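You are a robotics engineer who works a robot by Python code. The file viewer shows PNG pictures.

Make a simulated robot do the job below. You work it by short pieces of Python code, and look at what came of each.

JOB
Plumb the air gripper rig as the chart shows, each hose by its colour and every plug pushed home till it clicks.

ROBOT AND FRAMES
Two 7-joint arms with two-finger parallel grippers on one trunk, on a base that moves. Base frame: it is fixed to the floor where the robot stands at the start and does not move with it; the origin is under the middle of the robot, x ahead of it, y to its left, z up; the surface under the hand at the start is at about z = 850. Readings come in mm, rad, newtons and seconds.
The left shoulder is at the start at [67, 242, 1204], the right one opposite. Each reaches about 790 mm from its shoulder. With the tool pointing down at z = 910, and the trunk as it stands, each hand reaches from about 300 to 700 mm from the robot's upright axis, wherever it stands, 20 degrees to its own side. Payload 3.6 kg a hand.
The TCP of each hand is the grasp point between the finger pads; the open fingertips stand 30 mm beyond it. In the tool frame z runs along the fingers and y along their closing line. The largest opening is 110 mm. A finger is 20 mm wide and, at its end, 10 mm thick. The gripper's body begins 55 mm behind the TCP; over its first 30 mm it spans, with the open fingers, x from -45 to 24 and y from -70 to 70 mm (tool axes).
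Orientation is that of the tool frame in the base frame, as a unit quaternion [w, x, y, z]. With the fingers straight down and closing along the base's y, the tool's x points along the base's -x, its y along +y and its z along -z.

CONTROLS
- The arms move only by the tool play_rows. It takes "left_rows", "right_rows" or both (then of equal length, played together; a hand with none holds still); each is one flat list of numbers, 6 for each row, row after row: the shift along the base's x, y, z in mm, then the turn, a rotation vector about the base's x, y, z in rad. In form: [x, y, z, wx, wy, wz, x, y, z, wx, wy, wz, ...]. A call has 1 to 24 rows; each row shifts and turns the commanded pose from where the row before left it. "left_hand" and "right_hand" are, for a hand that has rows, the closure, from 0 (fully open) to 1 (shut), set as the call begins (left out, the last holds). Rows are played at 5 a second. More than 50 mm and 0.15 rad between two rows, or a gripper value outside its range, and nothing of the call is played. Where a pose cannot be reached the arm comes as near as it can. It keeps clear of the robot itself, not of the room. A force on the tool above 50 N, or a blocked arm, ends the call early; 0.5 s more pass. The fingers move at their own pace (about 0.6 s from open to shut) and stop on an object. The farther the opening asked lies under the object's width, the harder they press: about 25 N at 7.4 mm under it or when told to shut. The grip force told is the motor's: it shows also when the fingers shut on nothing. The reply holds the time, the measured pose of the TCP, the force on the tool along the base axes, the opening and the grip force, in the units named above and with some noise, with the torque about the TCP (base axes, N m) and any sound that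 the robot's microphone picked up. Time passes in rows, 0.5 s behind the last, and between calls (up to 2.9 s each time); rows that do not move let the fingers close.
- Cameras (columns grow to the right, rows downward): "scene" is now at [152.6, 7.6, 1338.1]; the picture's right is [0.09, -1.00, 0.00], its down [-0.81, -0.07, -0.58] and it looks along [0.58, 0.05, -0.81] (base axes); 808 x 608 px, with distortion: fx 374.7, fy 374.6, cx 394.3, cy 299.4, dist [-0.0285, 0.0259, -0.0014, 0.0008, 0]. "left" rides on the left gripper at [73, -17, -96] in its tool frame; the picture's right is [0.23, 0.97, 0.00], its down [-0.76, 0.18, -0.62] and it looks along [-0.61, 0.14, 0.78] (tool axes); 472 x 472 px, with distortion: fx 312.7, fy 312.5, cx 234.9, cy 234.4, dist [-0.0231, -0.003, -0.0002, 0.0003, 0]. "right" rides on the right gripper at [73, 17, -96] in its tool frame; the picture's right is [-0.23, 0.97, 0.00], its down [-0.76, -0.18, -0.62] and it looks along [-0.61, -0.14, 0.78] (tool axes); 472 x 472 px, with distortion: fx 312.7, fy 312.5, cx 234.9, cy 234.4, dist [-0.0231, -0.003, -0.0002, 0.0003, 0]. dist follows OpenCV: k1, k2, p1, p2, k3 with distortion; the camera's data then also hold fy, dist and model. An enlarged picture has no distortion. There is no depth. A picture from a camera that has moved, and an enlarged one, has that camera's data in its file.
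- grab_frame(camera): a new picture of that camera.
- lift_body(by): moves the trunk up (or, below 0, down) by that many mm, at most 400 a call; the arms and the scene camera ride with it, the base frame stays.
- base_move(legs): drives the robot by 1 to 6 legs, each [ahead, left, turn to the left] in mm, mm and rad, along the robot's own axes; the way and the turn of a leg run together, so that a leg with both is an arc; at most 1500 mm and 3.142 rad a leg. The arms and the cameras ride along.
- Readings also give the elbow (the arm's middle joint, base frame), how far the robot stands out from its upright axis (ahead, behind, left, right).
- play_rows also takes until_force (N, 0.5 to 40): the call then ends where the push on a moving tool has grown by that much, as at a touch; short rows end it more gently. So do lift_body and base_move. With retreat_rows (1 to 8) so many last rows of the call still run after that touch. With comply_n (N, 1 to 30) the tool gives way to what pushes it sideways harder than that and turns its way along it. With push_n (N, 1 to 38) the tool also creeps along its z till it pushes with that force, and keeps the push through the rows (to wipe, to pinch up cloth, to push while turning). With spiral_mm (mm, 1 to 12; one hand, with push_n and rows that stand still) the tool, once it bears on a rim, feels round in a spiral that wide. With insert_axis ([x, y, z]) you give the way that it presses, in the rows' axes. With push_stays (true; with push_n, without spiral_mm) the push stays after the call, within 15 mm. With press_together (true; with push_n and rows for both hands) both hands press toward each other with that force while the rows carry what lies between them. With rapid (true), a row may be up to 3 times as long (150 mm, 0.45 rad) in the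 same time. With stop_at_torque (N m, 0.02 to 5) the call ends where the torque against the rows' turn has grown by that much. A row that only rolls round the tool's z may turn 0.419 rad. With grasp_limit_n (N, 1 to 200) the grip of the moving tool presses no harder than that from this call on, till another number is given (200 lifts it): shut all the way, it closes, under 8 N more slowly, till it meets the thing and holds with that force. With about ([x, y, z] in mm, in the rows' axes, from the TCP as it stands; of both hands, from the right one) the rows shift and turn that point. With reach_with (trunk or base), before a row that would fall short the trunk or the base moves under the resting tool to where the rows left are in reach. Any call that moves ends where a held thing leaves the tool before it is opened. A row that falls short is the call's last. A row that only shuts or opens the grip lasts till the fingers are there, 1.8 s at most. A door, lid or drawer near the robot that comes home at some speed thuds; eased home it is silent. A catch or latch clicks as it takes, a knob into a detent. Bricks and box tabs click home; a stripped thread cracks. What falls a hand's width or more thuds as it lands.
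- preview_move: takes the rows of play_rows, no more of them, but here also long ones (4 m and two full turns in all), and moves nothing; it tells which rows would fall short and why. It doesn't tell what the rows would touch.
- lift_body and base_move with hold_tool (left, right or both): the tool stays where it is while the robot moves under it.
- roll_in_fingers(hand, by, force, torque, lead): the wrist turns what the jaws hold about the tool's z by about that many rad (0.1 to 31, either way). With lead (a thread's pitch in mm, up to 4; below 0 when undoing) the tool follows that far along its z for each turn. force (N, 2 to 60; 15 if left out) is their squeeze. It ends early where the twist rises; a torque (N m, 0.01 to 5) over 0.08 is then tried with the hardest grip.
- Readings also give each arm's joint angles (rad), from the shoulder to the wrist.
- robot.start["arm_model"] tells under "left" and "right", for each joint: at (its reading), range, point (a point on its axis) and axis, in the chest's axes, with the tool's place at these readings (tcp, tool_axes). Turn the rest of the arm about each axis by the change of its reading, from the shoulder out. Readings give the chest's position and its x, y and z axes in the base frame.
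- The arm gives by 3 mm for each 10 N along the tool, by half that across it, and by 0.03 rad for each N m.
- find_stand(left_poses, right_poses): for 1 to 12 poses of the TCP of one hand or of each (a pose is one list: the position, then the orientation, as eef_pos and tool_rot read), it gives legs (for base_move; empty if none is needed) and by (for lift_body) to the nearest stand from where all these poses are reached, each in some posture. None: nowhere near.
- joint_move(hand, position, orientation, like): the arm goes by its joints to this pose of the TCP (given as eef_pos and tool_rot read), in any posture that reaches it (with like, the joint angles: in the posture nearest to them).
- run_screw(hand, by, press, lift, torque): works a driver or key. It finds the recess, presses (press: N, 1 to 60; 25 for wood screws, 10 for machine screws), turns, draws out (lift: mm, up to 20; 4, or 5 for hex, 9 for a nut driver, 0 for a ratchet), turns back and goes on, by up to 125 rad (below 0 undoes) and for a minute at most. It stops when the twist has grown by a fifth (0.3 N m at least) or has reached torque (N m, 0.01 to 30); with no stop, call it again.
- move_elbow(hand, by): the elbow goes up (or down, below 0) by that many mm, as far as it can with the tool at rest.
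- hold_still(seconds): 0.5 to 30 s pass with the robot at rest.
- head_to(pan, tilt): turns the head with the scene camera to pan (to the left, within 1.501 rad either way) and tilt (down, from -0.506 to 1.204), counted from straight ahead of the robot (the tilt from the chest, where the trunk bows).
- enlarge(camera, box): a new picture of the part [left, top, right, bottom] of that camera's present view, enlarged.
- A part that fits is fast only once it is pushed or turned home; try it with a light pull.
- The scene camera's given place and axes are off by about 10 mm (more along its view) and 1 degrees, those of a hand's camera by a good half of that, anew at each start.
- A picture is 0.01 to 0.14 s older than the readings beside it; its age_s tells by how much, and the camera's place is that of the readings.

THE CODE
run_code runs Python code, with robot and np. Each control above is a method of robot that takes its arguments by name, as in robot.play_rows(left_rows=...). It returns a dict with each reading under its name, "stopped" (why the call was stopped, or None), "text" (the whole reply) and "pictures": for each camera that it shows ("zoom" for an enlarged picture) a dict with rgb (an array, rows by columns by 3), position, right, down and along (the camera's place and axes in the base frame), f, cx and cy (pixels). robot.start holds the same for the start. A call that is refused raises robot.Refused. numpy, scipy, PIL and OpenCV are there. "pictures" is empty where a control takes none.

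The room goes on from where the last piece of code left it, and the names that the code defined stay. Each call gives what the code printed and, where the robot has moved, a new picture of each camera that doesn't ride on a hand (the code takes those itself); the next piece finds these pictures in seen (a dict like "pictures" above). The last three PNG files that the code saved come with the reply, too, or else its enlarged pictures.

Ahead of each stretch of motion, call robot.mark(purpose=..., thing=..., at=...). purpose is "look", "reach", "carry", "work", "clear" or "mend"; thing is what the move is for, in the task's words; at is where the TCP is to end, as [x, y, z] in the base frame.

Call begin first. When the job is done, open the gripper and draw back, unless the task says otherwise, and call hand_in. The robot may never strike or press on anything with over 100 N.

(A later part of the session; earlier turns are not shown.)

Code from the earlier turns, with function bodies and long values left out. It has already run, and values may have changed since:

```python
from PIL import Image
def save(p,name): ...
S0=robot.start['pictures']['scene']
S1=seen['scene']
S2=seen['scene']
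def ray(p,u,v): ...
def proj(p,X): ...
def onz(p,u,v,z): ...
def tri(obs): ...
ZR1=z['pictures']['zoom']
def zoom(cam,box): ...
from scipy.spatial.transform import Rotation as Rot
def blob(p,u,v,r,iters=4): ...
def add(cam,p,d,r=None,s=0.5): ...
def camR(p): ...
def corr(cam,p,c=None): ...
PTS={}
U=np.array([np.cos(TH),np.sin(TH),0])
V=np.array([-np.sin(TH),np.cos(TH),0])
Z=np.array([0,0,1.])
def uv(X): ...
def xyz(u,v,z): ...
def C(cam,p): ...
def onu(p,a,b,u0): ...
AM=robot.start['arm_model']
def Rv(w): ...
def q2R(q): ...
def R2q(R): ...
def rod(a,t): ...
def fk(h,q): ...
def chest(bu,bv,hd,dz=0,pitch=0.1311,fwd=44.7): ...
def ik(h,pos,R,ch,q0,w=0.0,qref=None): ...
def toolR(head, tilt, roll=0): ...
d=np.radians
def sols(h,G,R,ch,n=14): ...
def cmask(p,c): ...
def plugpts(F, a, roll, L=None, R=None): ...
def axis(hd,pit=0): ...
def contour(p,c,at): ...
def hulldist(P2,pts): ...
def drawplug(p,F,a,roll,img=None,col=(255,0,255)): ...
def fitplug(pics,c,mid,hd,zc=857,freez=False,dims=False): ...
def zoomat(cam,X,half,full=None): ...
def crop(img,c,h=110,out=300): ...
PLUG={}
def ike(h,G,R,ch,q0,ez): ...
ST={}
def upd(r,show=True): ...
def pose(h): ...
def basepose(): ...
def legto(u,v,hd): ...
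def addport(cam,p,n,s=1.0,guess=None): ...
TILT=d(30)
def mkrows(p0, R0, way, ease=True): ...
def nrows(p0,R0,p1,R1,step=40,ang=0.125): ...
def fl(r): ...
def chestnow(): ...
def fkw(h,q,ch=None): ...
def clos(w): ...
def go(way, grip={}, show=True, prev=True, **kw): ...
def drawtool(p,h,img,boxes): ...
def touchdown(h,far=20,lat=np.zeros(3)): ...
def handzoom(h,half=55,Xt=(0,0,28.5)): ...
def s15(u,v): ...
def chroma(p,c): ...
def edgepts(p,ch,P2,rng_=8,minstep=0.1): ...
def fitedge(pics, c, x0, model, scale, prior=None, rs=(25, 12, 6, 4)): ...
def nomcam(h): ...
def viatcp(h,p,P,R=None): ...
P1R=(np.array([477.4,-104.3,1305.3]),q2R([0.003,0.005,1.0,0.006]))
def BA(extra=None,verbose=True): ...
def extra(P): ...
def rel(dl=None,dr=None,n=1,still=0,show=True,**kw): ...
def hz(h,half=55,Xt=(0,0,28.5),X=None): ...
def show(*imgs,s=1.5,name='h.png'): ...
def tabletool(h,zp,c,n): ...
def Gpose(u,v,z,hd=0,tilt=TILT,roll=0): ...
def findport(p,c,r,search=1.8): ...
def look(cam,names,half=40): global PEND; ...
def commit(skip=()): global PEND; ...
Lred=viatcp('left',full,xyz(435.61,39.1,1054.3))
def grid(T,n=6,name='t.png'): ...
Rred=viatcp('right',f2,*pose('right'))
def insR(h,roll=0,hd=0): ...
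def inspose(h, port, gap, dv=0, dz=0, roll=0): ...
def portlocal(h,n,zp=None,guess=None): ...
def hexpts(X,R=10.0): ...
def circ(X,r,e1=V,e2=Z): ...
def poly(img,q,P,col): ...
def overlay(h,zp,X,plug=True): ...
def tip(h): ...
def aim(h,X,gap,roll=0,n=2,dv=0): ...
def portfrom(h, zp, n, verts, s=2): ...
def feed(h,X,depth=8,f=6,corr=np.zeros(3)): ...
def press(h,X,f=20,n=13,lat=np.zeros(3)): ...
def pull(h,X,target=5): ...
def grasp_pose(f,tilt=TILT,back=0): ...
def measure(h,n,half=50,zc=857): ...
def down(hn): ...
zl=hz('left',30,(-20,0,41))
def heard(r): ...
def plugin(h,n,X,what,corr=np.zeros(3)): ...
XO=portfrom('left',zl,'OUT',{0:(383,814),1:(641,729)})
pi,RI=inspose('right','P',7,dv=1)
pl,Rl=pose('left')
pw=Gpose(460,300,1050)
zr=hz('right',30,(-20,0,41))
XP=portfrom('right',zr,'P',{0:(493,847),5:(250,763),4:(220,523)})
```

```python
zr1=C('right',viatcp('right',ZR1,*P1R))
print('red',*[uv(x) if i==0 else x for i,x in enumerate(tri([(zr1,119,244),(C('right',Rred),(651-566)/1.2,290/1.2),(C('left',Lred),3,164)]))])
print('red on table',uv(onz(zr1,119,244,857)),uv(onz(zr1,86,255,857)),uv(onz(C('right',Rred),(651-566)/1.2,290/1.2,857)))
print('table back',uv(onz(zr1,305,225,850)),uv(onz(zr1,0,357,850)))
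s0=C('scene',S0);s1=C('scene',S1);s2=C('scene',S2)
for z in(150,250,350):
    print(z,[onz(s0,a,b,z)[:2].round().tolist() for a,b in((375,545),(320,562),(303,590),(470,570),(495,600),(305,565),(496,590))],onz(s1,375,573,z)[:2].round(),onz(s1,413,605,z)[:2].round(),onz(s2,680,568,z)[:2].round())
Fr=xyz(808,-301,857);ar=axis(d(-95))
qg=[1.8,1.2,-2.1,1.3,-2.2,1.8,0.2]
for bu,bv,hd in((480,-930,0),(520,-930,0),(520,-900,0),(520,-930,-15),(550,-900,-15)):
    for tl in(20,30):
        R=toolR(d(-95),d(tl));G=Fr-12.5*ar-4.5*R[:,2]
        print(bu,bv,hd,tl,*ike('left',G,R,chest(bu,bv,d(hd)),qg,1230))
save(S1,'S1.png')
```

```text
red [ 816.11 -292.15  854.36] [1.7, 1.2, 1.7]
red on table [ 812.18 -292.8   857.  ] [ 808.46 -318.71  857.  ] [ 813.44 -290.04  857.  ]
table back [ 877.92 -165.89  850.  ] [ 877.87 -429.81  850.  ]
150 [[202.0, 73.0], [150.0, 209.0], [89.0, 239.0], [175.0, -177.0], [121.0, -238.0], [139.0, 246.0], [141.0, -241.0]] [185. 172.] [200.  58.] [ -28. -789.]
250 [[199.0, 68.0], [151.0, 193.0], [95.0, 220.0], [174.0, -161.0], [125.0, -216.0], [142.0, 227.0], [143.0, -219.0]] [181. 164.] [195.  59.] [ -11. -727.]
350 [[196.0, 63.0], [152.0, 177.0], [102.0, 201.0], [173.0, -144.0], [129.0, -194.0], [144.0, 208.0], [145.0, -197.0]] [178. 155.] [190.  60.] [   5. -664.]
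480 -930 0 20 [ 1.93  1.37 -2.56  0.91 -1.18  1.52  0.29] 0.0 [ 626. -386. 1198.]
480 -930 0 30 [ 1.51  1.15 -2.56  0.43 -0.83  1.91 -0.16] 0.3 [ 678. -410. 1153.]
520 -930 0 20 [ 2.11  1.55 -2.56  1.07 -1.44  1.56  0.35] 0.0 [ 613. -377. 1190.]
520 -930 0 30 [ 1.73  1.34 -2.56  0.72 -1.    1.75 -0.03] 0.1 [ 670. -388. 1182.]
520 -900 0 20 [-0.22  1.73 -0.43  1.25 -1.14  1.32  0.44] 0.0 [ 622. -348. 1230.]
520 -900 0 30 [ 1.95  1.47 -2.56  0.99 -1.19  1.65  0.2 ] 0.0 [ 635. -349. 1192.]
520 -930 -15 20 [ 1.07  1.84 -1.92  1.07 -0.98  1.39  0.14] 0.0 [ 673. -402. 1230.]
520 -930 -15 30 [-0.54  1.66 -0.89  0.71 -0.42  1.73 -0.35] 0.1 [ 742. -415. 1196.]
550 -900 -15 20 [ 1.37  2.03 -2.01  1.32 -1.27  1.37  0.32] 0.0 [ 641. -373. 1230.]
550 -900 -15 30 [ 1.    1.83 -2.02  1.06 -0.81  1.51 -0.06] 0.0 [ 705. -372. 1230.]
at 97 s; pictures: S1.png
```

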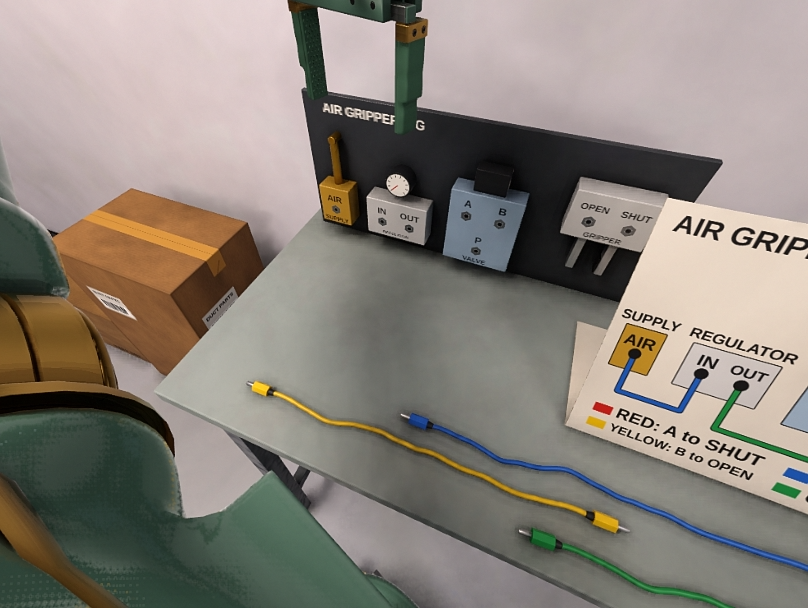

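```python
(bu,bv),_=basepose()
def Gp(u,v,z,hd,tilt=TILT,roll=0): return Gpose(u,v,z,d(hd),tilt,roll)
T15=d(15)
wl=[Gp(bu+400,bv+300,1050,90,d(25)),Gp(bu+300,bv+430,1050,180,d(20)),Gp(bu+190,bv+500,1050,265,T15)]
pr,Rr=pose('right');p45=pr-45*Rr[:,2]
wr=[Gp(bu+470,bv-110,1020,-15),Gp(bu+320,bv-300,1030,-55),Gp(bu+190,bv-480,1030,-90)]
def preview(h,way,start=None):
    p,R=start or pose(h);W=[]
    for p1,R1 in way: W.append((p1,R1,max(1,nrows(p,R,p1,R1,step=60,ang=0.25))));p,R=p1,R1
    rows=mkrows(*pose(h),W);return len(rows),robot.preview_move(**{h+'_rows':fl(rows)})['text']
print(preview('left',wl));print(preview('right',[(p45,Rr)]+wr))
def trace(h,way,ch=None,q=None,n=6):
    ch=ch or chestnow();q=np.array(ST[h+'_joint angles']) if q is None else q
    p,R=(pose(h) if q is None else fkw(h,q,ch)[:2])
    for p1,R1 in way:
        w=Rot.from_matrix(R1@R.T).as_rotvec()
        for t in np.linspace(0,1,n+1)[1:]: q,e,P=ik(h,p+t*(p1-p),Rv(t*w)@R,ch,q)
        print(h,q,round(e,1),'elbow',uv(P[3]).round(),'wrist',uv(P[5]).round());p,R=p1,R1
    return q
ql=trace('left',wl);qr=trace('right',wr)
ch=chest(560,-910,0,dz=170)
trace('left',[Gp(750,-410,1220,265,T15),Gp(808,-300,1000,265,T15),Gp(812,-290,857,265,T15)],ch,ql);
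```

```text
(20, 'every row is in reach')
(13, 'right hand would fall short: row 8, 9, 10, 11, 12, 13 (row 8: joint 4 at its end (1 is at the shoulder); short by 30.0 mm and 0.087 rad; the last pose is in reach with the trunk moved by 150.0 mm; with reach_with the robot looks for a place from which the rows are in reach)')
left [ 2.41  0.79 -2.26  2.15 -2.05  1.96 -1.05] 0.0 elbow [ 262.  547. 1341.] wrist [ 402.  311. 1248.]
left [ 2.71  1.49 -2.45  2.04 -2.29  2.55 -0.46] 0.0 elbow [ 114.  652. 1228.] wrist [ 376.  534. 1255.]
left [ 2.2   2.16 -1.6   2.11 -2.6   2.85  0.29] 0.0 elbow [ -59.  619. 1131.] wrist [ 197.  660. 1261.]
right [ 2.26  0.36 -2.13  2.14 -2.22  1.44 -1.52] 0.0 elbow [ 330. -229. 1349.] wrist [ 366.   22. 1209.]
right [ 1.8   0.98 -1.57  2.5  -2.84  2.71 -1.83] 36.2 elbow [ 265. -384. 1221.] wrist [ 308.  -97. 1225.]
right [ 0.28  2.56 -0.67  2.5  -1.79  1.08 -1.27] 49.0 elbow [  53. -328. 1453.] wrist [ 240. -312. 1232.]
left [ 2.22  2.14 -1.62  2.12 -2.6   2.85  0.31] 0.0 elbow [ 499. -391. 1301.] wrist [ 755. -354. 1431.]
left [ 2.83  2.2  -2.46  1.42 -2.7   2.2   0.23] 0.0 elbow [ 572. -405. 1213.] wrist [ 813. -244. 1211.]
left [ 2.96  2.42 -2.56  1.19 -2.7   1.77  0.22] 33.6 elbow [ 578. -450. 1154.] wrist [ 780. -255. 1083.]
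at 97 s; pictures: scene
```

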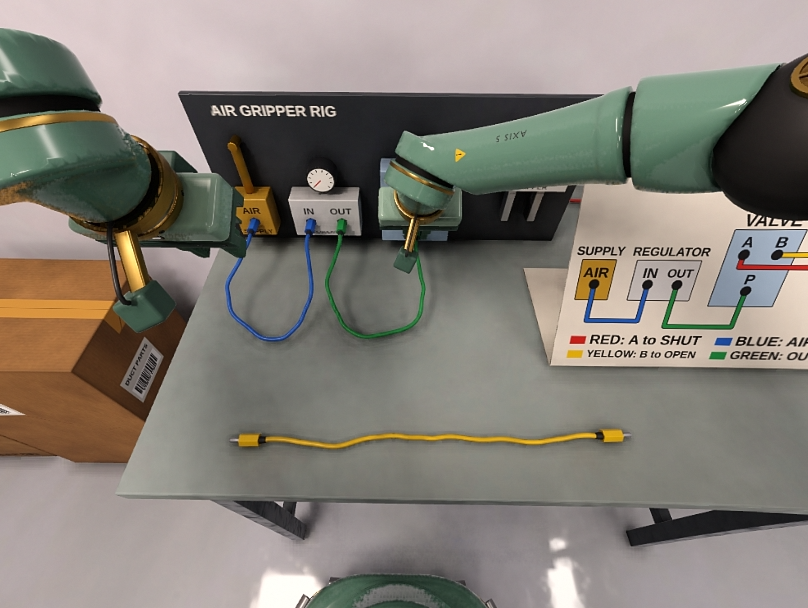

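```python
WALL=878.
def boxd(P,lo,hi): return np.linalg.norm(np.maximum(np.maximum(np.array(lo)-P,P-np.array(hi)),0),axis=1)
def envd(Pw):
    P=np.stack([Pw@U,Pw@V,Pw[:,2]],1)
    o=np.array([433,0,851.]);e=np.array([152,0,261.]);L=np.linalg.norm(e);e/=L
    s=np.clip((P-o)@e,0,L);Q=o+s[:,None]*e;Q[:,1]=np.clip(P[:,1],-534,-111)
    return dict(chart=np.linalg.norm(P-Q,axis=1),panel=np.minimum(boxd(P,[697,-179,850],[712,412,1110]),boxd(P,[661,-145,985],[700,-38,1052])),wall=WALL-P[:,0])
def armspheres(h,q,ch):
    p,R,P=fkw(h,q,ch);S=[];lab=[]
    for t in np.linspace(0,1,7): S.append((P[1]+t*(P[3]-P[1]),62));lab.append('upper')
    for t in np.linspace(0.15,1,6): S.append((P[3]+t*(P[5]-P[3]),48));lab.append('fore')
    return S+handspheres(p,R,h),lab+['hand']*len(handspheres(p,R,h))
def handspheres(p,R,h):
    sg=-1 if h=='left' else 1
    L=[((0,0,-190),55),((0,0,-140),47)]+[((x,y,z),14) for x in(-10,10) for y in(-38,0,38) for z in(-66,-90,-112)]+[((-33,y,z),14) for y in(-10,10) for z in(-88,-115)]+[((86,sg*19,-108),22),((60,sg*13,-130),12)]+[((0,y,z),13) for y in(-22,22) for z in(-45,-20,0)]
    return [(p+R@np.array(c,float),r) for c,r in L]
def clear(h,q,ch):
    S,lab=armspheres(h,q,ch);C_=np.array([s[0] for s in S]);r=np.array([s[1] for s in S]);D=envd(C_)
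    return {k:(int((v-r).min()),lab[(v-r).argmin()]) for k,v in D.items()}
Fr=xyz(811,-304,857);hdr=-96
pg,Rg=Gp(812,-291,857,hdr,T15)
res=[]
for bu_,bv_,hd,dz in [(u_,-905,h_,z_) for u_,h_ in((480,0),(520,0),(560,0),(500,15),(540,15),(560,-20)) for z_ in(100,180)]:
    ch=chest(bu_,bv_,d(hd),dz);out=[]
    for q0 in([1.0,1.2,-1.5,1.2,-1.5,1.5,0.3],[1.6,1.0,-2.2,1.2,-1.5,1.5,0.3],[0.3,1.3,-0.8,1.2,-1.5,1.5,.3]):
        for ez in(1200,1260,1320):
            q,e,el=ike('left',pg+24*Rg[:,2],Rg,ch,q0,ez)
            if e<1: out.append((el[2],q,el,clear('left',q,ch)))
    print(bu_,bv_,hd,dz)
    seen_=set()
    for z_,q,el,c in sorted(out,key=lambda x:x[0]):
        k=(round(z_/15),q[1]>1.57)
        if k in seen_: continue
        seen_.add(k);print('    ',q,el,c['chart'],c['panel'],c['wall'])
```

```text
480 -905 0 100
     [ 0.44  1.25 -0.69  0.95 -1.82  1.48  0.49] [ 601. -373. 1200.] (27, 'upper') (57, 'fore') (5, 'hand')
     [ 1.49  1.27 -2.35  0.95 -0.97  1.13  0.42] [ 650. -372. 1260.] (99, 'fore') (62, 'fore') (5, 'hand')
480 -905 0 180
     [ 0.55  0.81  0.06  0.43 -2.72  1.66  0.1 ] [ 658. -437. 1200.] (52, 'upper') (64, 'hand') (5, 'hand')
     [ 1.09  0.93 -2.56  0.43 -0.29  1.21  0.07] [ 694. -423. 1249.] (113, 'upper') (64, 'hand') (5, 'hand')
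520 -905 0 100
     [-0.02  1.26 -0.22  1.1  -1.89  1.49  0.51] [ 597. -368. 1200.] (26, 'upper') (56, 'fore') (5, 'hand')
     [ 1.16  1.43 -1.87  1.1  -1.22  1.13  0.51] [ 640. -358. 1260.] (93, 'fore') (59, 'fore') (5, 'hand')
     [ 1.66  1.37 -2.56  1.1  -0.95  1.03  0.44] [ 662. -361. 1277.] (112, 'fore') (62, 'fore') (5, 'hand')
520 -905 0 180
     [ 0.24  0.93 -0.08  0.73 -2.34  1.59  0.26] [ 633. -415. 1200.] (38, 'upper') (64, 'hand') (5, 'hand')
     [ 0.66  1.17 -1.35  0.73 -1.27  1.17  0.35] [ 664. -387. 1260.] (105, 'upper') (64, 'hand') (5, 'hand')
     [ 1.2   1.08 -2.56  0.73 -0.34  1.01  0.11] [ 715. -397. 1285.] (144, 'fore') (64, 'hand') (5, 'hand')
560 -905 0 100
     [-0.39  1.22  0.16  1.21 -1.94  1.49  0.51] [ 598. -369. 1200.] (26, 'upper') (56, 'fore') (5, 'hand')
     [-0.2   1.49 -0.45  1.21 -1.37  1.14  0.54] [ 637. -353. 1260.] (91, 'fore') (58, 'fore') (5, 'hand')
     [ 1.73  1.51 -2.56  1.21 -1.1   1.02  0.48] [ 661. -353. 1281.] (113, 'fore') (61, 'fore') (5, 'hand')
560 -905 0 180
     [-0.    0.94  0.08  0.89 -2.31  1.58  0.29] [ 629. -410. 1200.] (36, 'upper') (64, 'hand') (5, 'hand')
     [ 0.21  1.22 -0.77  0.89 -1.51  1.18  0.41] [ 655. -377. 1260.] (101, 'fore') (63, 'fore') (5, 'hand')
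     [ 1.24  1.18 -2.56  0.89 -0.36  0.9   0.11] [ 732. -381. 1303.] (155, 'fore') (64, 'hand') (5, 'hand')
500 -905 15 100
     [ 1.15  0.96 -1.48  0.77 -1.72  1.48  0.47] [ 604. -379. 1200.] (28, 'upper') (58, 'fore') (5, 'hand')
     [ 1.56  0.84 -2.56  0.77 -0.78  1.19  0.35] [ 649. -386. 1249.] (89, 'upper') (64, 'fore') (5, 'hand')
500 -905 15 180
540 -905 15 100
     [ 0.97  1.1  -1.27  0.98 -1.83  1.48  0.53] [ 596. -365. 1200.] (26, 'upper') (55, 'fore') (5, 'hand')
     [ 1.58  1.02 -2.4   0.98 -1.03  1.12  0.47] [ 643. -363. 1260.] (95, 'fore') (60, 'fore') (5, 'hand')
540 -905 15 180
     [ 0.74  0.73 -0.47  0.52 -2.49  1.62  0.2 ] [ 642. -423. 1200.] (42, 'upper') (64, 'hand') (5, 'hand')
     [ 1.25  0.75 -2.56  0.52 -0.52  1.15  0.17] [ 686. -408. 1259.] (115, 'upper') (64, 'hand') (5, 'hand')
560 -905 -20 100
     [-1.14  1.72 -0.73  1.16  0.42  1.02 -0.52] [ 839. -418. 1291.] (182, 'hand') (64, 'hand') (-23, 'upper')
     [ 1.25  1.78 -2.56  1.16 -0.41  0.9  -0.01] [ 757. -391. 1304.] (167, 'fore') (64, 'hand') (5, 'hand')
560 -905 -20 180
     [ 0.58  1.29 -2.56  0.81  0.51  1.09 -0.49] [ 824. -430. 1281.] (182, 'hand') (64, 'hand') (-8, 'upper')
     [-0.37  1.35 -1.06  0.82 -0.21  0.96 -0.15] [ 775. -408. 1296.] (172, 'fore') (64, 'hand') (5, 'hand')
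at 97 s; pictures: none, as the robot has not moved
```

```python
def track(h,way,ch,q,verbose=True,cl=True,ds=15,da=0.06):
    cp,cR=ch;lo,hi=AM[h]['range'].T;q=np.array(q,float);p,R=fkw(h,q,ch)[:2];worst={}
    for p1,R1 in way:
        w=Rot.from_matrix(R1@R.T).as_rotvec();n=nrows(p,R,p1,R1,ds,da);worst={};emax=0;qs=[]
        for t in np.linspace(0,1,n+1)[1:]:
            pt=cR.T@(p+t*(p1-p)-cp);Rt=cR.T@Rv(t*w)@R
            for it in range(6):
                a,b,P,A=fk(h,q);e=np.r_[(pt-a)/1000,Rot.from_matrix(Rt@b.T).as_rotvec()*0.3]
                J=np.r_[np.cross(A,(a-P)/1000).T,A.T*0.3];free=np.ones(7)
                for _ in range(3):
                    Jf=J*free;dq=Jf.T@np.linalg.solve(Jf@Jf.T+1e-5*np.eye(6),e)
                    bad=((q+dq>hi)|(q+dq<lo))&(free>0)
                    if not bad.any(): break
                    free[bad]=0
                q=np.clip(q+dq,lo,hi)
            emax=max(emax,np.linalg.norm(e)*1000);qs.append(q)
            if cl:
                for k,v in clear(h,q,ch).items(): worst[k]=min(worst.get(k,(999,'')),v)
        P=fkw(h,q,ch)[2]
        if verbose: print(h,q,'err',round(emax,1),'elb',uv(P[3]).round(),'wr',uv(P[5]).round(),*worst.values())
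        p,R=p1,R1
    return q
ch0=chest(-6,-67,0.004)
print('real [2.039, 0.721, -2.36, 2.192, -2.337, 1.803, -0.705]')
track('right',[(xyz(368.5,-367.7,935.8),toolR(d(-89.5),TILT))],ch0,[2.541,0.295,-1.957,1.253,-1.534,2.152,-3.011],cl=False)
print('real [2.26, 0.499, -2.091, 2.257, -2.276, 1.379, -1.712]')
track('left',[(xyz(361,50,922),toolR(d(92),TILT)),Gpose(450,40,1030)],ch0,[1.714,0.204,-2.107,1.88,-2.265,1.913,-0.461],cl=False)
print('plan')
qL=track('left',[Gp(bu+360,bv+270,1010,60,d(20)),Gp(bu+270,bv+330,960,110,T15)],chestnow(),ST['left_joint angles'],cl=False)
ch=chest(500,-905,0,140)
track('left',[Gp(730,-500,1040,185,T15),Gp(790,-370,980,255,T15),Gp(811,-291,930,264,T15),Gp(811,-291,857,264,T15)],ch,qL)
qR=track('right',[(p45,Rr),Gp(bu+470,bv-110,1000,-15),Gp(bu+370,bv-380,980,-55),Gp(bu+250,bv-520,960,-85)],chestnow(),ST['right_joint angles'],cl=False)
print(clear('right',qR,ch))
```

```text
real [2.039, 0.721, -2.36, 2.192, -2.337, 1.803, -0.705]
right [ 2.04  0.72 -2.37  2.19 -2.33  1.79 -0.7 ] err 0.0 elb [ 299. -499. 1267.] wr [ 368. -273. 1100.]
real [2.26, 0.499, -2.091, 2.257, -2.276, 1.379, -1.712]
left [ 1.8   0.2  -2.06  1.91 -2.2   1.97 -0.5 ] err 0.0 elb [ 368.  212. 1220.] wr [ 364.  -45. 1087.]
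left [ 2.25  0.49 -2.09  2.24 -2.27  1.37 -1.72] err 0.0 elb [ 309.  300. 1343.] wr [ 341.   40. 1219.]
plan
left [ 2.36  0.88 -2.25  2.46 -2.17  1.75 -1.18] err 0.0 elb [ 252.  569. 1320.] wr [ 324.  309. 1215.]
left [ 2.45  1.17 -2.55  2.51 -2.15  1.76 -0.55] err 13.4 elb [ 187.  624. 1277.] wr [ 307.  383. 1169.]
left [ 2.38  1.81 -2.53  2.32 -2.4   2.05 -0.  ] err 0.0 elb [ 535. -356. 1290.] wr [ 786. -495. 1251.] (120, 'fore') (235, 'upper') (-7, 'hand')
left [ 2.35  1.79 -2.57  1.65 -1.95  1.57  0.73] err 0.0 elb [ 537. -356. 1293.] wr [ 805. -315. 1191.] (92, 'fore') (93, 'hand') (8, 'hand')
left [ 1.83  1.4  -2.57  1.13 -1.13  1.15  0.51] err 0.0 elb [ 634. -358. 1328.] wr [ 817. -235. 1141.] (112, 'fore') (67, 'hand') (6, 'hand')
left [ 1.36  1.19 -2.44  0.87 -0.69  1.03  0.29] err 0.0 elb [ 682. -381. 1279.] wr [ 817. -235. 1068.] (123, 'fore') (63, 'hand') (6, 'hand')
right [ 1.93  0.09 -2.12  1.37 -2.1   1.12 -2.02] err 0.0 elb [ 376. -145. 1257.] wr [ 514.   81. 1139.]
right [ 2.22  0.34 -2.16  2.14 -2.27  1.42 -1.47] err 0.0 elb [ 337. -224. 1339.] wr [ 366.   22. 1189.]
right [ 2.45  1.18 -2.55  2.49 -2.64  1.83 -1.48] err 0.0 elb [ 181. -424. 1275.] wr [ 309. -187. 1169.]
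right [ 2.44  1.52 -2.56  2.51 -2.83  2.29 -1.5 ] err 90.1 elb [ 107. -452. 1206.] wr [ 288. -233. 1150.]
{'chart': (593, 'upper'), 'panel': (942, 'upper'), 'wall': (38, 'hand')}
at 97 s; pictures: none, as the robot has not moved
```

```python
wl=[Gp(bu+390,bv+190,1020,45,d(28)),Gp(bu+290,bv+150,985,90,d(25))]
qL=track('left',wl,chestnow(),ST['left_joint angles'],cl=False)
ch=chest(485,-905,0,125);print(clear('left',qL,ch))
wl2=[Gp(775,-640,960,115,T15),Gp(715,-480,990,185,T15),Gp(780,-370,985,250,T15),Gp(808,-291,930,264,T15),Gp(811,-291,857,264,T15)]
qg=track('left',wl2,ch,qL)
wr=[Gp(bu+480,bv-110,1000,-15),Gp(bu+380,bv-400,970,-50,d(20)),Gp(bu+250,bv-530,960,-70,d(5))]
qR=track('right',[(p45,Rr)]+wr,chestnow(),ST['right_joint angles'])
print(clear('right',qR,ch))
```

```text
left [ 2.29  0.53 -2.12  2.38 -2.21  1.76 -1.15] err 0.0 elb [ 313.  478. 1346.] wr [ 319.  221. 1213.]
left [ 2.    0.36 -1.9   2.34 -2.03  1.99 -0.31] err 0.0 elb [ 362.  425. 1281.] wr [ 292.  161. 1183.]
{'chart': (193, 'upper'), 'panel': (446, 'upper'), 'wall': (-24, 'upper')}
left [ 1.69  0.88 -2.2   2.31 -2.42  1.63 -0.11] err 0.0 elb [ 766. -439. 1308.] wr [ 799. -691. 1171.] (157, 'upper') (269, 'upper') (-23, 'upper')
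left [ 1.79  1.7  -2.14  2.23 -2.24  1.7   0.11] err 0.0 elb [ 535. -351. 1312.] wr [ 771. -475. 1201.] (111, 'fore') (220, 'upper') (0, 'hand')
left [ 1.93  1.71 -2.19  1.66 -1.83  1.53  0.67] err 0.0 elb [ 535. -351. 1308.] wr [ 799. -317. 1196.] (111, 'fore') (94, 'hand') (21, 'hand')
left [ 1.76  1.43 -2.39  1.13 -1.26  1.24  0.54] err 0.0 elb [ 615. -358. 1311.] wr [ 814. -235. 1141.] (113, 'fore') (65, 'hand') (9, 'hand')
left [ 1.37  1.21 -2.33  0.87 -0.84  1.09  0.35] err 0.0 elb [ 664. -379. 1268.] wr [ 817. -235. 1068.] (109, 'fore') (62, 'fore') (6, 'hand')
right [ 1.93  0.09 -2.12  1.37 -2.1   1.12 -2.02] err 0.0 elb [ 376. -145. 1257.] wr [ 514.   81. 1139.] (114, 'fore') (58, 'hand') (239, 'hand')
right [ 2.22  0.34 -2.16  2.1  -2.26  1.41 -1.49] err 0.0 elb [ 338. -224. 1337.] wr [ 376.   22. 1189.] (93, 'hand') (86, 'hand') (267, 'hand')
right [ 2.52  1.36 -2.56  2.36 -2.46  1.7  -1.8 ] err 0.0 elb [ 140. -443. 1245.] wr [ 334. -239. 1175.] (62, 'hand') (182, 'hand') (395, 'hand')
right [ 2.35  2.11 -2.05  2.21 -2.69  2.29 -2.63] err 0.0 elb [ -36. -421. 1108.] wr [ 245. -408. 1178.] (103, 'hand') (284, 'hand') (475, 'hand')
{'chart': (589, 'upper'), 'panel': (941, 'upper'), 'wall': (93, 'hand')}
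at 97 s; pictures: none, as the robot has not moved
```

```python
wl=[Gp(bu+400,bv+240,1020,45,d(25)),Gp(bu+330,bv+230,990,90,d(20))]
qL=track('left',wl,chestnow(),ST['left_joint angles'],cl=False)
ch1=chest(370,-920,0,125);print(clear('left',qL,ch1))
wl2=[Gp(715,-560,1050,150,T15),Gp(730,-470,1010,205,T15),Gp(790,-360,985,260,T15)]
qg=track('left',wl2,ch1,qL)
pw_=fkw('left',qg,ch1)[:2]
for t in np.linspace(0,1,6)[1:]:
    ch=chest(370+115*t,-920+18*t,0,125);qg=track('left',[pw_],ch,qg,verbose=t==1)
qg=track('left',[Gp(808,-291,930,264,T15),Gp(811,-291,857,264,T15)],ch,qg)
wr=[Gp(bu+480,bv-110,1000,-15),Gp(bu+390,bv-380,980,-40,d(20)),Gp(bu+290,bv-470,970,-60,d(10))]
qR=track('right',[(p45,Rr)]+wr,chestnow(),ST['right_joint angles'])
print(clear('right',qR,ch))
print(preview('left',wl));print(preview('right',[(p45,Rr)]+wr))
```

```text
left [ 2.35  0.74 -2.22  2.39 -2.22  1.69 -1.32] err 0.0 elb [ 277.  535. 1337.] wr [ 337.  278. 1218.]
left [ 2.15  0.72 -2.08  2.39 -2.08  1.87 -0.6 ] err 0.0 elb [ 303.  528. 1299.] wr [ 332.  259. 1195.]
{'chart': (174, 'hand'), 'panel': (383, 'upper'), 'wall': (126, 'hand')}
left [ 2.02  1.2  -2.18  2.1  -2.1   1.8  -0.22] err 0.0 elb [ 568. -397. 1355.] wr [ 764. -588. 1261.] (125, 'hand') (290, 'upper') (28, 'hand')
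left [ 1.88  1.37 -2.12  1.74 -1.91  1.65  0.25] err 0.0 elb [ 521. -378. 1329.] wr [ 781. -446. 1221.] (124, 'hand') (228, 'hand') (15, 'hand')
left [ 1.69  1.28 -2.05  1.12 -1.51  1.47  0.66] err 0.0 elb [ 549. -387. 1314.] wr [ 800. -304. 1196.] (120, 'fore') (78, 'hand') (23, 'hand')
left [ 1.76  1.69 -2.05  1.62 -1.75  1.45  0.82] err 0.0 elb [ 539. -348. 1315.] wr [ 800. -304. 1196.] (118, 'fore') (78, 'hand') (11, 'hand')
left [ 1.62  1.45 -2.2   1.15 -1.33  1.26  0.57] err 0.0 elb [ 608. -354. 1307.] wr [ 814. -235. 1141.] (116, 'fore') (65, 'hand') (9, 'hand')
left [ 1.31  1.24 -2.19  0.89 -0.95  1.1   0.4 ] err 0.0 elb [ 657. -373. 1265.] wr [ 817. -235. 1068.] (104, 'fore') (60, 'fore') (6, 'hand')
right [ 1.93  0.09 -2.12  1.37 -2.1   1.12 -2.02] err 0.0 elb [ 376. -145. 1257.] wr [ 514.   81. 1139.] (114, 'fore') (58, 'hand') (239, 'hand')
right [ 2.22  0.34 -2.16  2.1  -2.26  1.41 -1.49] err 0.0 elb [ 338. -224. 1337.] wr [ 376.   22. 1189.] (93, 'hand') (86, 'hand') (267, 'hand')
right [ 2.54  1.31 -2.57  2.37 -2.39  1.62 -1.89] err 0.0 elb [ 149. -438. 1258.] wr [ 334. -228. 1185.] (64, 'hand') (182, 'hand') (395, 'hand')
right [ 2.49  1.96 -2.25  2.37 -2.71  2.27 -2.47] err 0.0 elb [  11. -438. 1120.] wr [ 273. -333. 1185.] (103, 'hand') (275, 'hand') (473, 'hand')
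{'chart': (586, 'upper'), 'panel': (938, 'upper'), 'wall': (60, 'hand')}
(8, 'every row is in reach')
(12, 'every row is in reach')
at 97 s; pictures: scene
```

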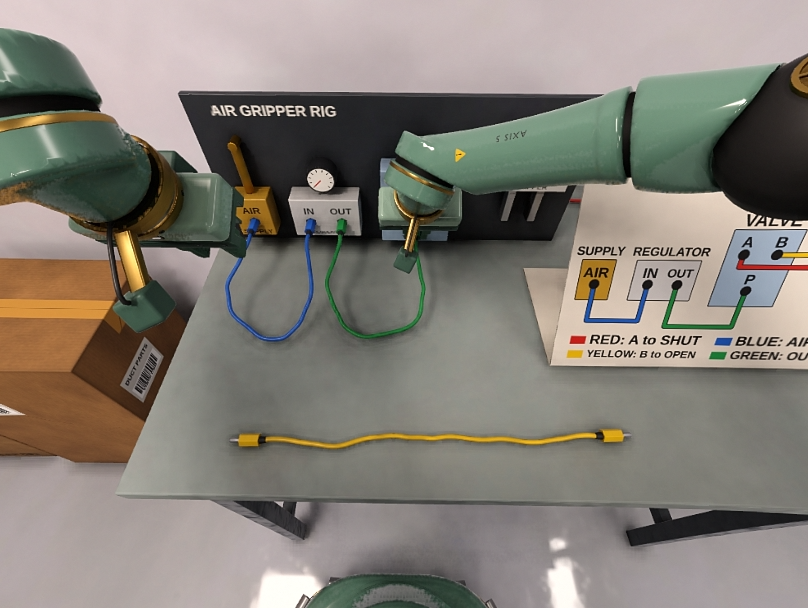

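```python
pr,Rr=pose('right')
robot.mark(purpose='clear',thing='green hose plug in P',at=list(wr[-1][0]))
go({'right':[(pr,Rr,1),(pr-45*Rr[:,2],Rr,2)]},{'right':clos(28)},show=False)
mid=Gp(bu+365,bv+235,1005,68,d(22))
r=go({'left':[wl[0],mid,wl[1]],'right':wr},show=False)
if r:
    S8=robot.grab_frame(camera='scene')['pictures']['scene'];Z8=zoom('scene',[220,180,460,360])
    robot.mark(purpose='reach',thing='red hose',at=list(Gp(811,-291,857,264,T15)[0]))
    upd(robot.lift_body(by=125),False);print(ST['chest position'],ST['chest axes'])
    (bu,bv),hd=basepose();print(bu,bv,hd)
    def leguv(du,dv): return [float(du*np.cos(hd)+dv*np.sin(hd)),float(-du*np.sin(hd)+dv*np.cos(hd)),0.]
    upd(robot.base_move(legs=[leguv(-bu,-850-bv),leguv(100,-95),leguv(200,0)]));print(basepose())
    upd(robot.head_to(pan=0.85,tilt=0.75),False)
```

```text
[-12.7, 101.7, 1333.9] [[0.9489, 0.3118, -0.0486], [-0.3121, 0.95, 0.0002], [0.0462, 0.015, 0.9988]]
1.5811932870654295 103.59719990322586 -0.0031405823669566346
time_s: 115.6
left_ft_force: [0.7, -0.3, -0.6]
left_torque: [0.03, 0.03, 0.04]
left_grip_width: 28.6
left_finger_force: 0.1
left_joint angles: [2.042, 0.703, -2.087, 2.29, -2.093, 1.862, -0.668]
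right_ft_force: [0.3, 0.0, -0.3]
right_torque: [-0.02, 0.0, 0.0]
right_grip_width: 28.7
right_finger_force: 0.0
right_joint angles: [0.89, 1.787, -1.021, 2.279, -2.232, 1.618, -2.009]
robot x, y, heading: [582.3, -819.2, 0.308]
stands out: [388.0, 294.0, 497.0, 620.0]
left tcp uv [ 625.88 -735.04 1141.8 ] elbow [ 573. -537. 1424.]
right tcp uv [  583.11 -1422.16  1122.  ] elbow [  305. -1509.  1372.]
(array([ 293.95, -961.12]), np.float64(-0.013140582366956644))
at 117 s; pictures: scene, 239_zoom.png
```

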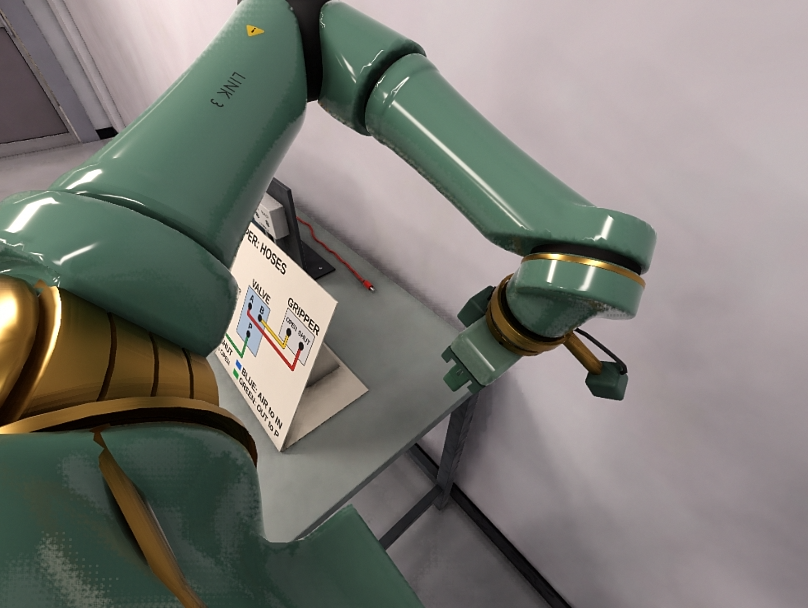

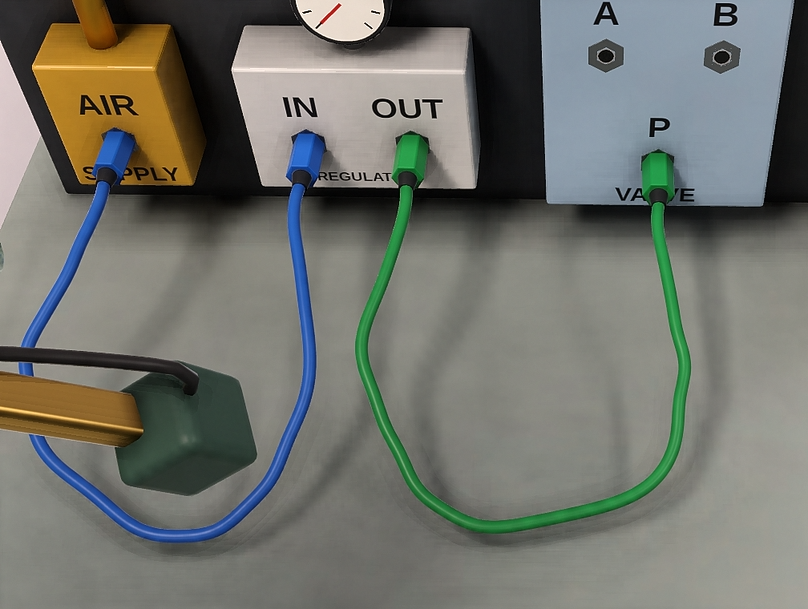

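```python
S9=seen['scene'];s9=C('scene',S9)
Z9a=zoom('scene',[255,175,415,300]);Z9b=zoom('scene',[390,380,570,560])
zp=C('scene',zoomat('scene',xyz(811,-291,857),45,S9))
f=fitplug([zp],'r',onz(s9,368,286,857),d(-96));PLUG['r1']=f;print(uv(f['F']),np.degrees(f['hd']),f['rms'])
show(drawplug(zp,f['F'],f['a'],0),s=1,name='p.png');save(Z9a,'a.png');save(Z9b,'b.png')
print('chart base BR',uv(onz(s9,369,390,851)),'BR',uv(onz(s9,281,451,851)),'TR',uv(onu(s9,338,301,585)))
print(uv(ST['chest position']),ST['chest axes'])
```

```text
[ 810.79 -299.91  857.  ] -92.80796653440426 1.2759635492728667
chart base BR [ 625.01 -529.46  851.  ] BR [ 434.69 -527.62  851.  ] TR [ 585.   -527.81 1113.36]
[ 313.24 -956.68 1334.1 ] [[0.9503, 0.3074, -0.0482], [-0.3078, 0.9515, 0.0001], [0.0459, 0.0147, 0.9988]]
at 117 s; pictures: p.png, a.png, b.png
```

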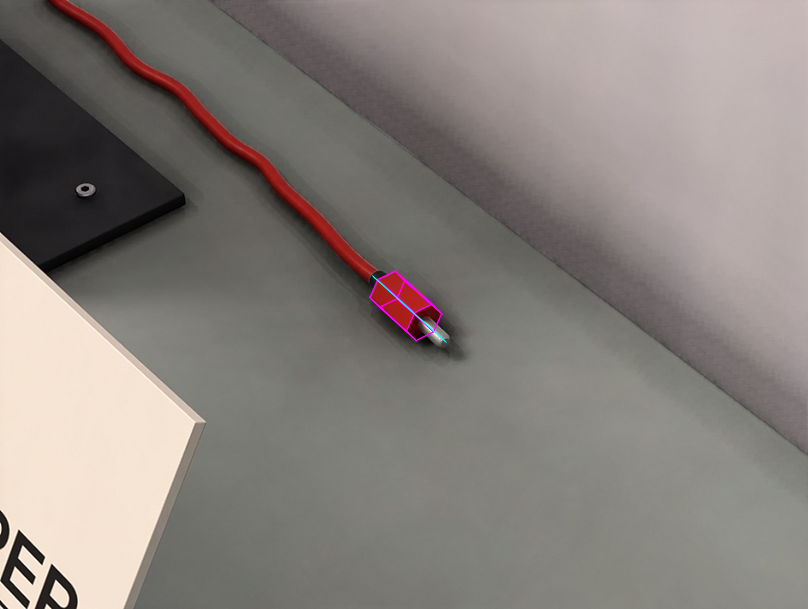

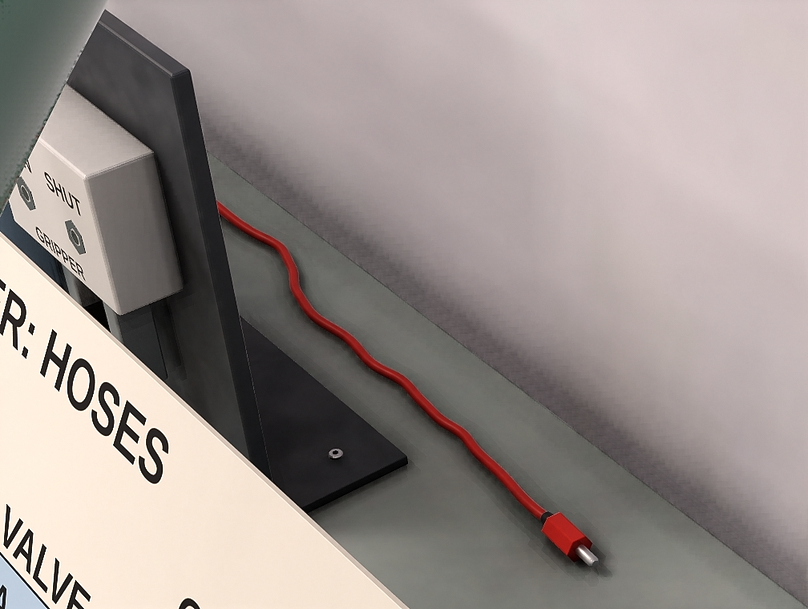

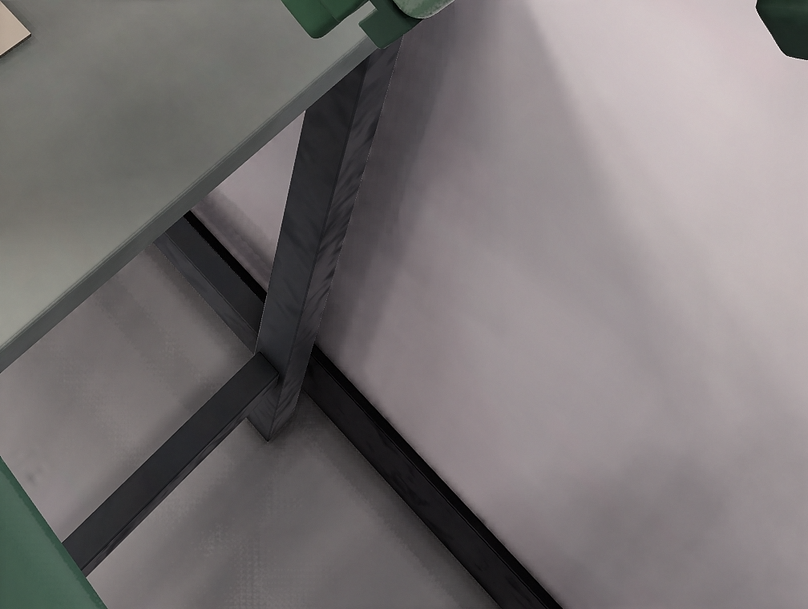

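```python
b=C('scene',Z9b);a_=C('scene',Z9a)
print('skirting foot',uv(onz(b,498,605,0)),uv(onz(b,305,392,0)))
for z in(80,100): print('skirt top front/back',z,uv(onz(b,530,600,z)),uv(onz(b,558,605,z)),uv(onz(b,318,343,z)))
print('leg foot',uv(onz(b,269,441,0)),uv(onz(b,295,410,0)),'table edge',uv(onz(b,0,345,850)),uv(onz(b,360,37,850)),'back edge',uv(onz(a_,500,390,850)),uv(onz(a_,800,603,850)))
print('foot plate corner',uv(onz(a_,408,461,856)),'panel corner',uv(onz(a_,190,69,1110)),uv(onz(a_,172,77,1110)))
print('hose',[uv(onz(a_,x,y,853)).round().tolist() for x,y in((220,208),(283,248),(305,305),(400,380),(470,440),(540,510))])
def chest2(bu,bv,hd=0): return chest(bu,bv,hd,128,0.0483,19.6)
(bu,bv),hd=basepose()
ch1=chestnow();q=ST['left_joint angles']
wl2=[Gp(690,-580,1080,150,T15),Gp(715,-480,1030,205,T15),Gp(760,-400,1000,255,T15)]
qg=track('left',wl2,ch1,q)
pw_=fkw('left',qg,ch1)[:2]
for t in np.linspace(0,1,6)[1:]:
    ch=chest2(bu+(505-bu)*t,bv+(-905-bv)*t,hd);qg=track('left',[pw_],ch,qg,verbose=t==1)
qg=track('left',[Gp(805,-291,925,267,T15),Gp(811,-287,857,267,T15)],ch,qg)
print(clear('right',ST['right_joint angles'],ch))
```

```text
skirting foot [ 885.45 -886.71    0.  ] [ 885.86 -626.63    0.  ]
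skirt top front/back 80 [ 884.81 -903.12   80.  ] [ 901.42 -922.64   80.  ] [ 906.03 -615.27   80.  ]
skirt top front/back 100 [ 877.77 -902.66  100.  ] [ 894.14 -921.9   100.  ] [ 898.69 -618.93  100.  ]
leg foot [ 820.11 -635.08    0.  ] [ 863.98 -632.09    0.  ] table edge [ 506.34 -656.59  850.  ] [ 769.09 -655.59  850.  ] back edge [ 866.39 -154.23  850.  ] [ 874.39 -398.82  850.  ]
foot plate corner [ 785.02 -180.85  856.  ] panel corner [ 706.64 -176.44 1110.  ] [ 697.11 -177.94 1110.  ]
hose [[844.0, 123.0, 853.0], [849.0, 54.0, 853.0], [825.0, -10.0, 853.0], [826.0, -112.0, 853.0], [824.0, -184.0, 853.0], [817.0, -258.0, 853.0]]
left [ 1.94  1.06 -2.14  1.79 -2.02  1.85 -0.43] err 0.0 elb [ 507. -457. 1374.] wr [ 739. -608. 1291.] (108, 'hand') (366, 'upper') (54, 'hand')
left [ 1.72  1.13 -2.04  1.31 -1.81  1.73  0.02] err 0.0 elb [ 493. -445. 1336.] wr [ 766. -456. 1241.] (107, 'hand') (234, 'hand') (34, 'hand')
left [ 1.48  0.98 -1.92  0.64 -1.52  1.67  0.37] err 0.0 elb [ 529. -472. 1297.] wr [ 775. -345. 1211.] (108, 'fore') (96, 'hand') (42, 'hand')
left [ 1.58  1.79 -1.94  1.84 -1.83  1.47  0.87] err 0.0 elb [ 509. -353. 1325.] wr [ 775. -345. 1211.] (118, 'fore') (96, 'hand') (20, 'hand')
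left [ 1.46  1.45 -2.17  1.12 -1.27  1.22  0.59] err 0.0 elb [ 610. -358. 1307.] wr [ 808. -235. 1136.] (111, 'fore') (55, 'hand') (15, 'hand')
left [ 1.15  1.22 -2.15  0.82 -0.9   1.12  0.39] err 0.0 elb [ 659. -380. 1261.] wr [ 814. -231. 1068.] (103, 'fore') (57, 'fore') (9, 'hand')
{'chart': (591, 'upper'), 'panel': (944, 'upper'), 'wall': (42, 'hand')}
at 117 s; pictures: none, as the robot has not moved
```

```python
WALL=893.
wl2=[Gp(690,-580,1080,150,T15),Gp(715,-490,1030,205,T15),Gp(750,-420,1000,255,T15)]
qg=track('left',wl2,chestnow(),ST['left_joint angles'])
pw_=fkw('left',qg,chestnow())[:2]
for t in np.linspace(0,1,6)[1:]:
    ch=chest2(bu+(525-bu)*t,bv+(-918-bv)*t,hd);qg=track('left',[pw_],ch,qg,verbose=t==1)
qg=track('left',[Gp(805,-291,925,267,T15),Gp(811,-287,857,267,T15)],ch,qg)
robot.mark(purpose='reach',thing='red hose plug',at=list(Gp(811,-287,857,267,T15)[0]))
r=go({'left':wl2})
```

```text
left [ 1.94  1.06 -2.14  1.79 -2.02  1.85 -0.43] err 0.0 elb [ 507. -457. 1374.] wr [ 739. -608. 1291.] (108, 'hand') (366, 'upper') (69, 'hand')
left [ 1.72  1.13 -2.04  1.34 -1.81  1.73  0.05] err 0.0 elb [ 494. -445. 1337.] wr [ 766. -466. 1241.] (108, 'hand') (243, 'hand') (49, 'hand')
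left [ 1.52  1.08 -1.92  0.88 -1.56  1.6   0.54] err 0.0 elb [ 506. -455. 1307.] wr [ 765. -365. 1211.] (107, 'fore') (109, 'hand') (58, 'hand')
left [ 1.56  1.89 -1.94  1.94 -1.86  1.46  0.88] err 0.0 elb [ 500. -371. 1327.] wr [ 765. -365. 1211.] (116, 'fore') (109, 'hand') (38, 'hand')
left [ 1.5   1.48 -2.23  1.11 -1.24  1.22  0.53] err 0.0 elb [ 619. -369. 1310.] wr [ 808. -235. 1136.] (109, 'fore') (54, 'hand') (30, 'hand')
left [ 1.16  1.24 -2.23  0.8  -0.81  1.12  0.31] err 0.0 elb [ 673. -390. 1264.] wr [ 814. -231. 1068.] (111, 'fore') (57, 'hand') (24, 'hand')
time_s: 122.3
left_ft_force: [0.0, -0.8, -0.7]
left_torque: [0.0, 0.01, 0.01]
left_grip_width: 28.6
left_finger_force: 0.0
left_joint angles: [1.497, 1.089, -1.864, 0.894, -1.602, 1.621, 0.546]
right_ft_force: [0.1, -0.6, 1.0]
right_torque: [0.06, 0.0, -0.04]
right_grip_width: 28.7
right_finger_force: 0.2
right_joint angles: [0.89, 1.787, -1.023, 2.279, -2.232, 1.618, -2.007]
left joints allow a turn about the tool's z of: [3.491, -2.443]
robot x, y, heading: [582.0, -819.3, 0.308]
stands out: [525.0, 294.0, 673.0, 620.0]
left tcp uv [ 752.12 -413.55 1029.3 ] elbow [ 503. -454. 1304.]
right tcp uv [  580.73 -1420.43  1122.6 ] elbow [  307. -1505.  1374.]
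at 122 s; pictures: scene
```

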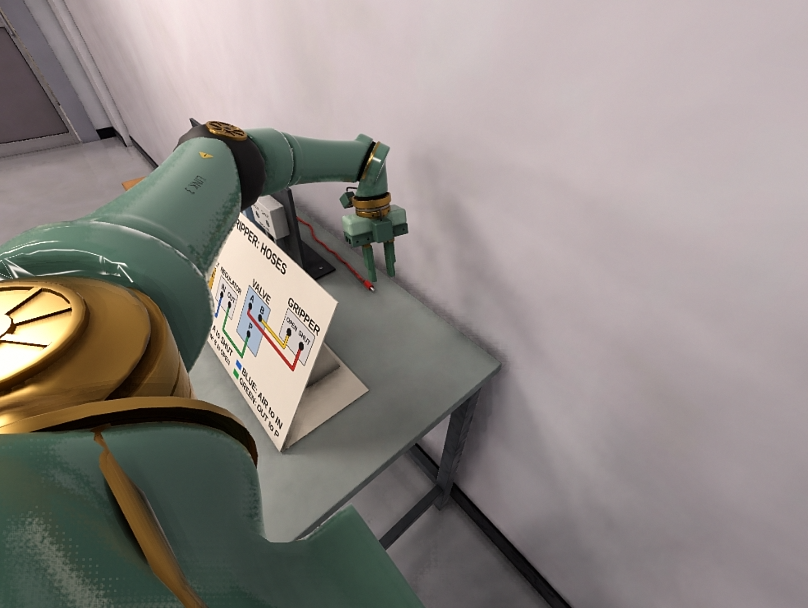

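```python
print(clear('right',ST['right_joint angles'],chest2(520,-918,hd)))
upd(robot.base_move(legs=[legto(520,-918,hd)],hold_tool='left'));print(basepose())
way=[Gp(806,-289,920,267,T15)]
qg=track('left',way+[Gp(811,-287,857,267,T15)],chestnow(),ST['left_joint angles'])
```

```text
{'chart': (603, 'upper'), 'panel': (954, 'upper'), 'wall': (42, 'hand')}
time_s: 127.4
left_ft_force: [-0.4, -0.5, 0.2]
left_torque: [-0.01, -0.01, 0.0]
left_grip_width: 28.6
left_finger_force: 0.0
left_joint angles: [1.492, 1.862, -1.873, 1.955, -1.84, 1.442, 0.915]
right_ft_force: [-0.4, -0.4, 0.3]
right_torque: [0.03, -0.01, -0.03]
right_grip_width: 28.7
right_finger_force: 0.0
right_joint angles: [0.894, 1.791, -1.016, 2.281, -2.227, 1.625, -2.014]
robot x, y, heading: [782.6, -701.1, 0.313]
stands out: [344.0, 309.0, 626.0, 620.0]
left tcp uv [ 751.83 -413.77 1029.5 ] elbow [ 499. -364. 1327.]
right tcp uv [  806.24 -1376.78  1123.1 ] elbow [  531. -1466.  1371.]
(array([ 521.29, -912.28]), np.float64(-0.008140582366956639))
left [ 1.41  1.47 -2.13  1.11 -1.27  1.23  0.55] err 0.0 elb [ 616. -364. 1303.] wr [ 809. -233. 1131.] (108, 'fore') (54, 'hand') (28, 'hand')
left [ 1.15  1.26 -2.13  0.84 -0.92  1.12  0.38] err 0.0 elb [ 662. -382. 1262.] wr [ 814. -231. 1068.] (105, 'fore') (56, 'hand') (23, 'hand')
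at 127 s; pictures: scene
```

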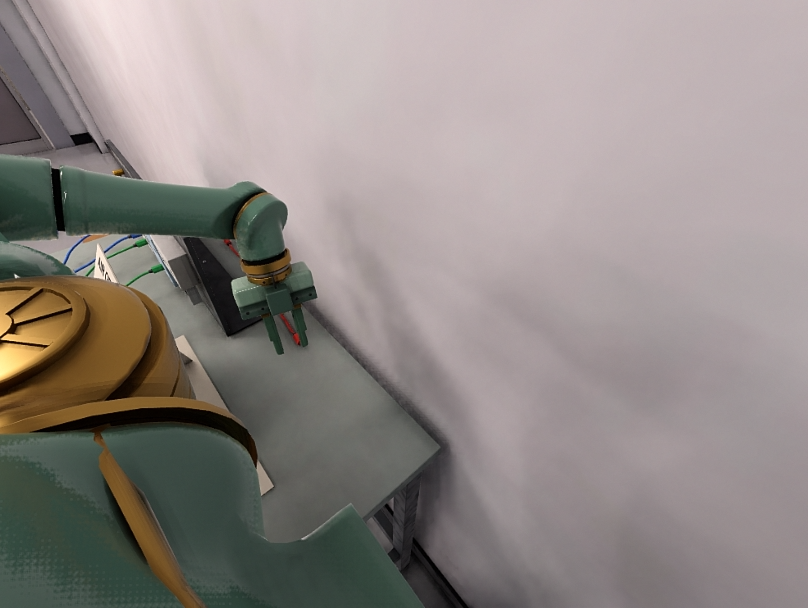

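```python
S10=seen['scene']
ZH=zoom('scene',[170,170,410,370]);zh=C('scene',ZH);img=np.asarray(ZH['rgb']).astype(np.uint8).copy()
Image.fromarray(drawtool(zh,'left',img,[(-22,22,-55,55,-105,-55,(255,0,0)),(-10,10,14.3,24.3,0,30,(255,0,255)),(-10,10,-24.3,-14.3,0,30,(255,0,255)),(-45,-22,-17,17,-118,-75,(255,255,0))])).save('hand.png')
```

```text
at 127 s; pictures: hand.png
```

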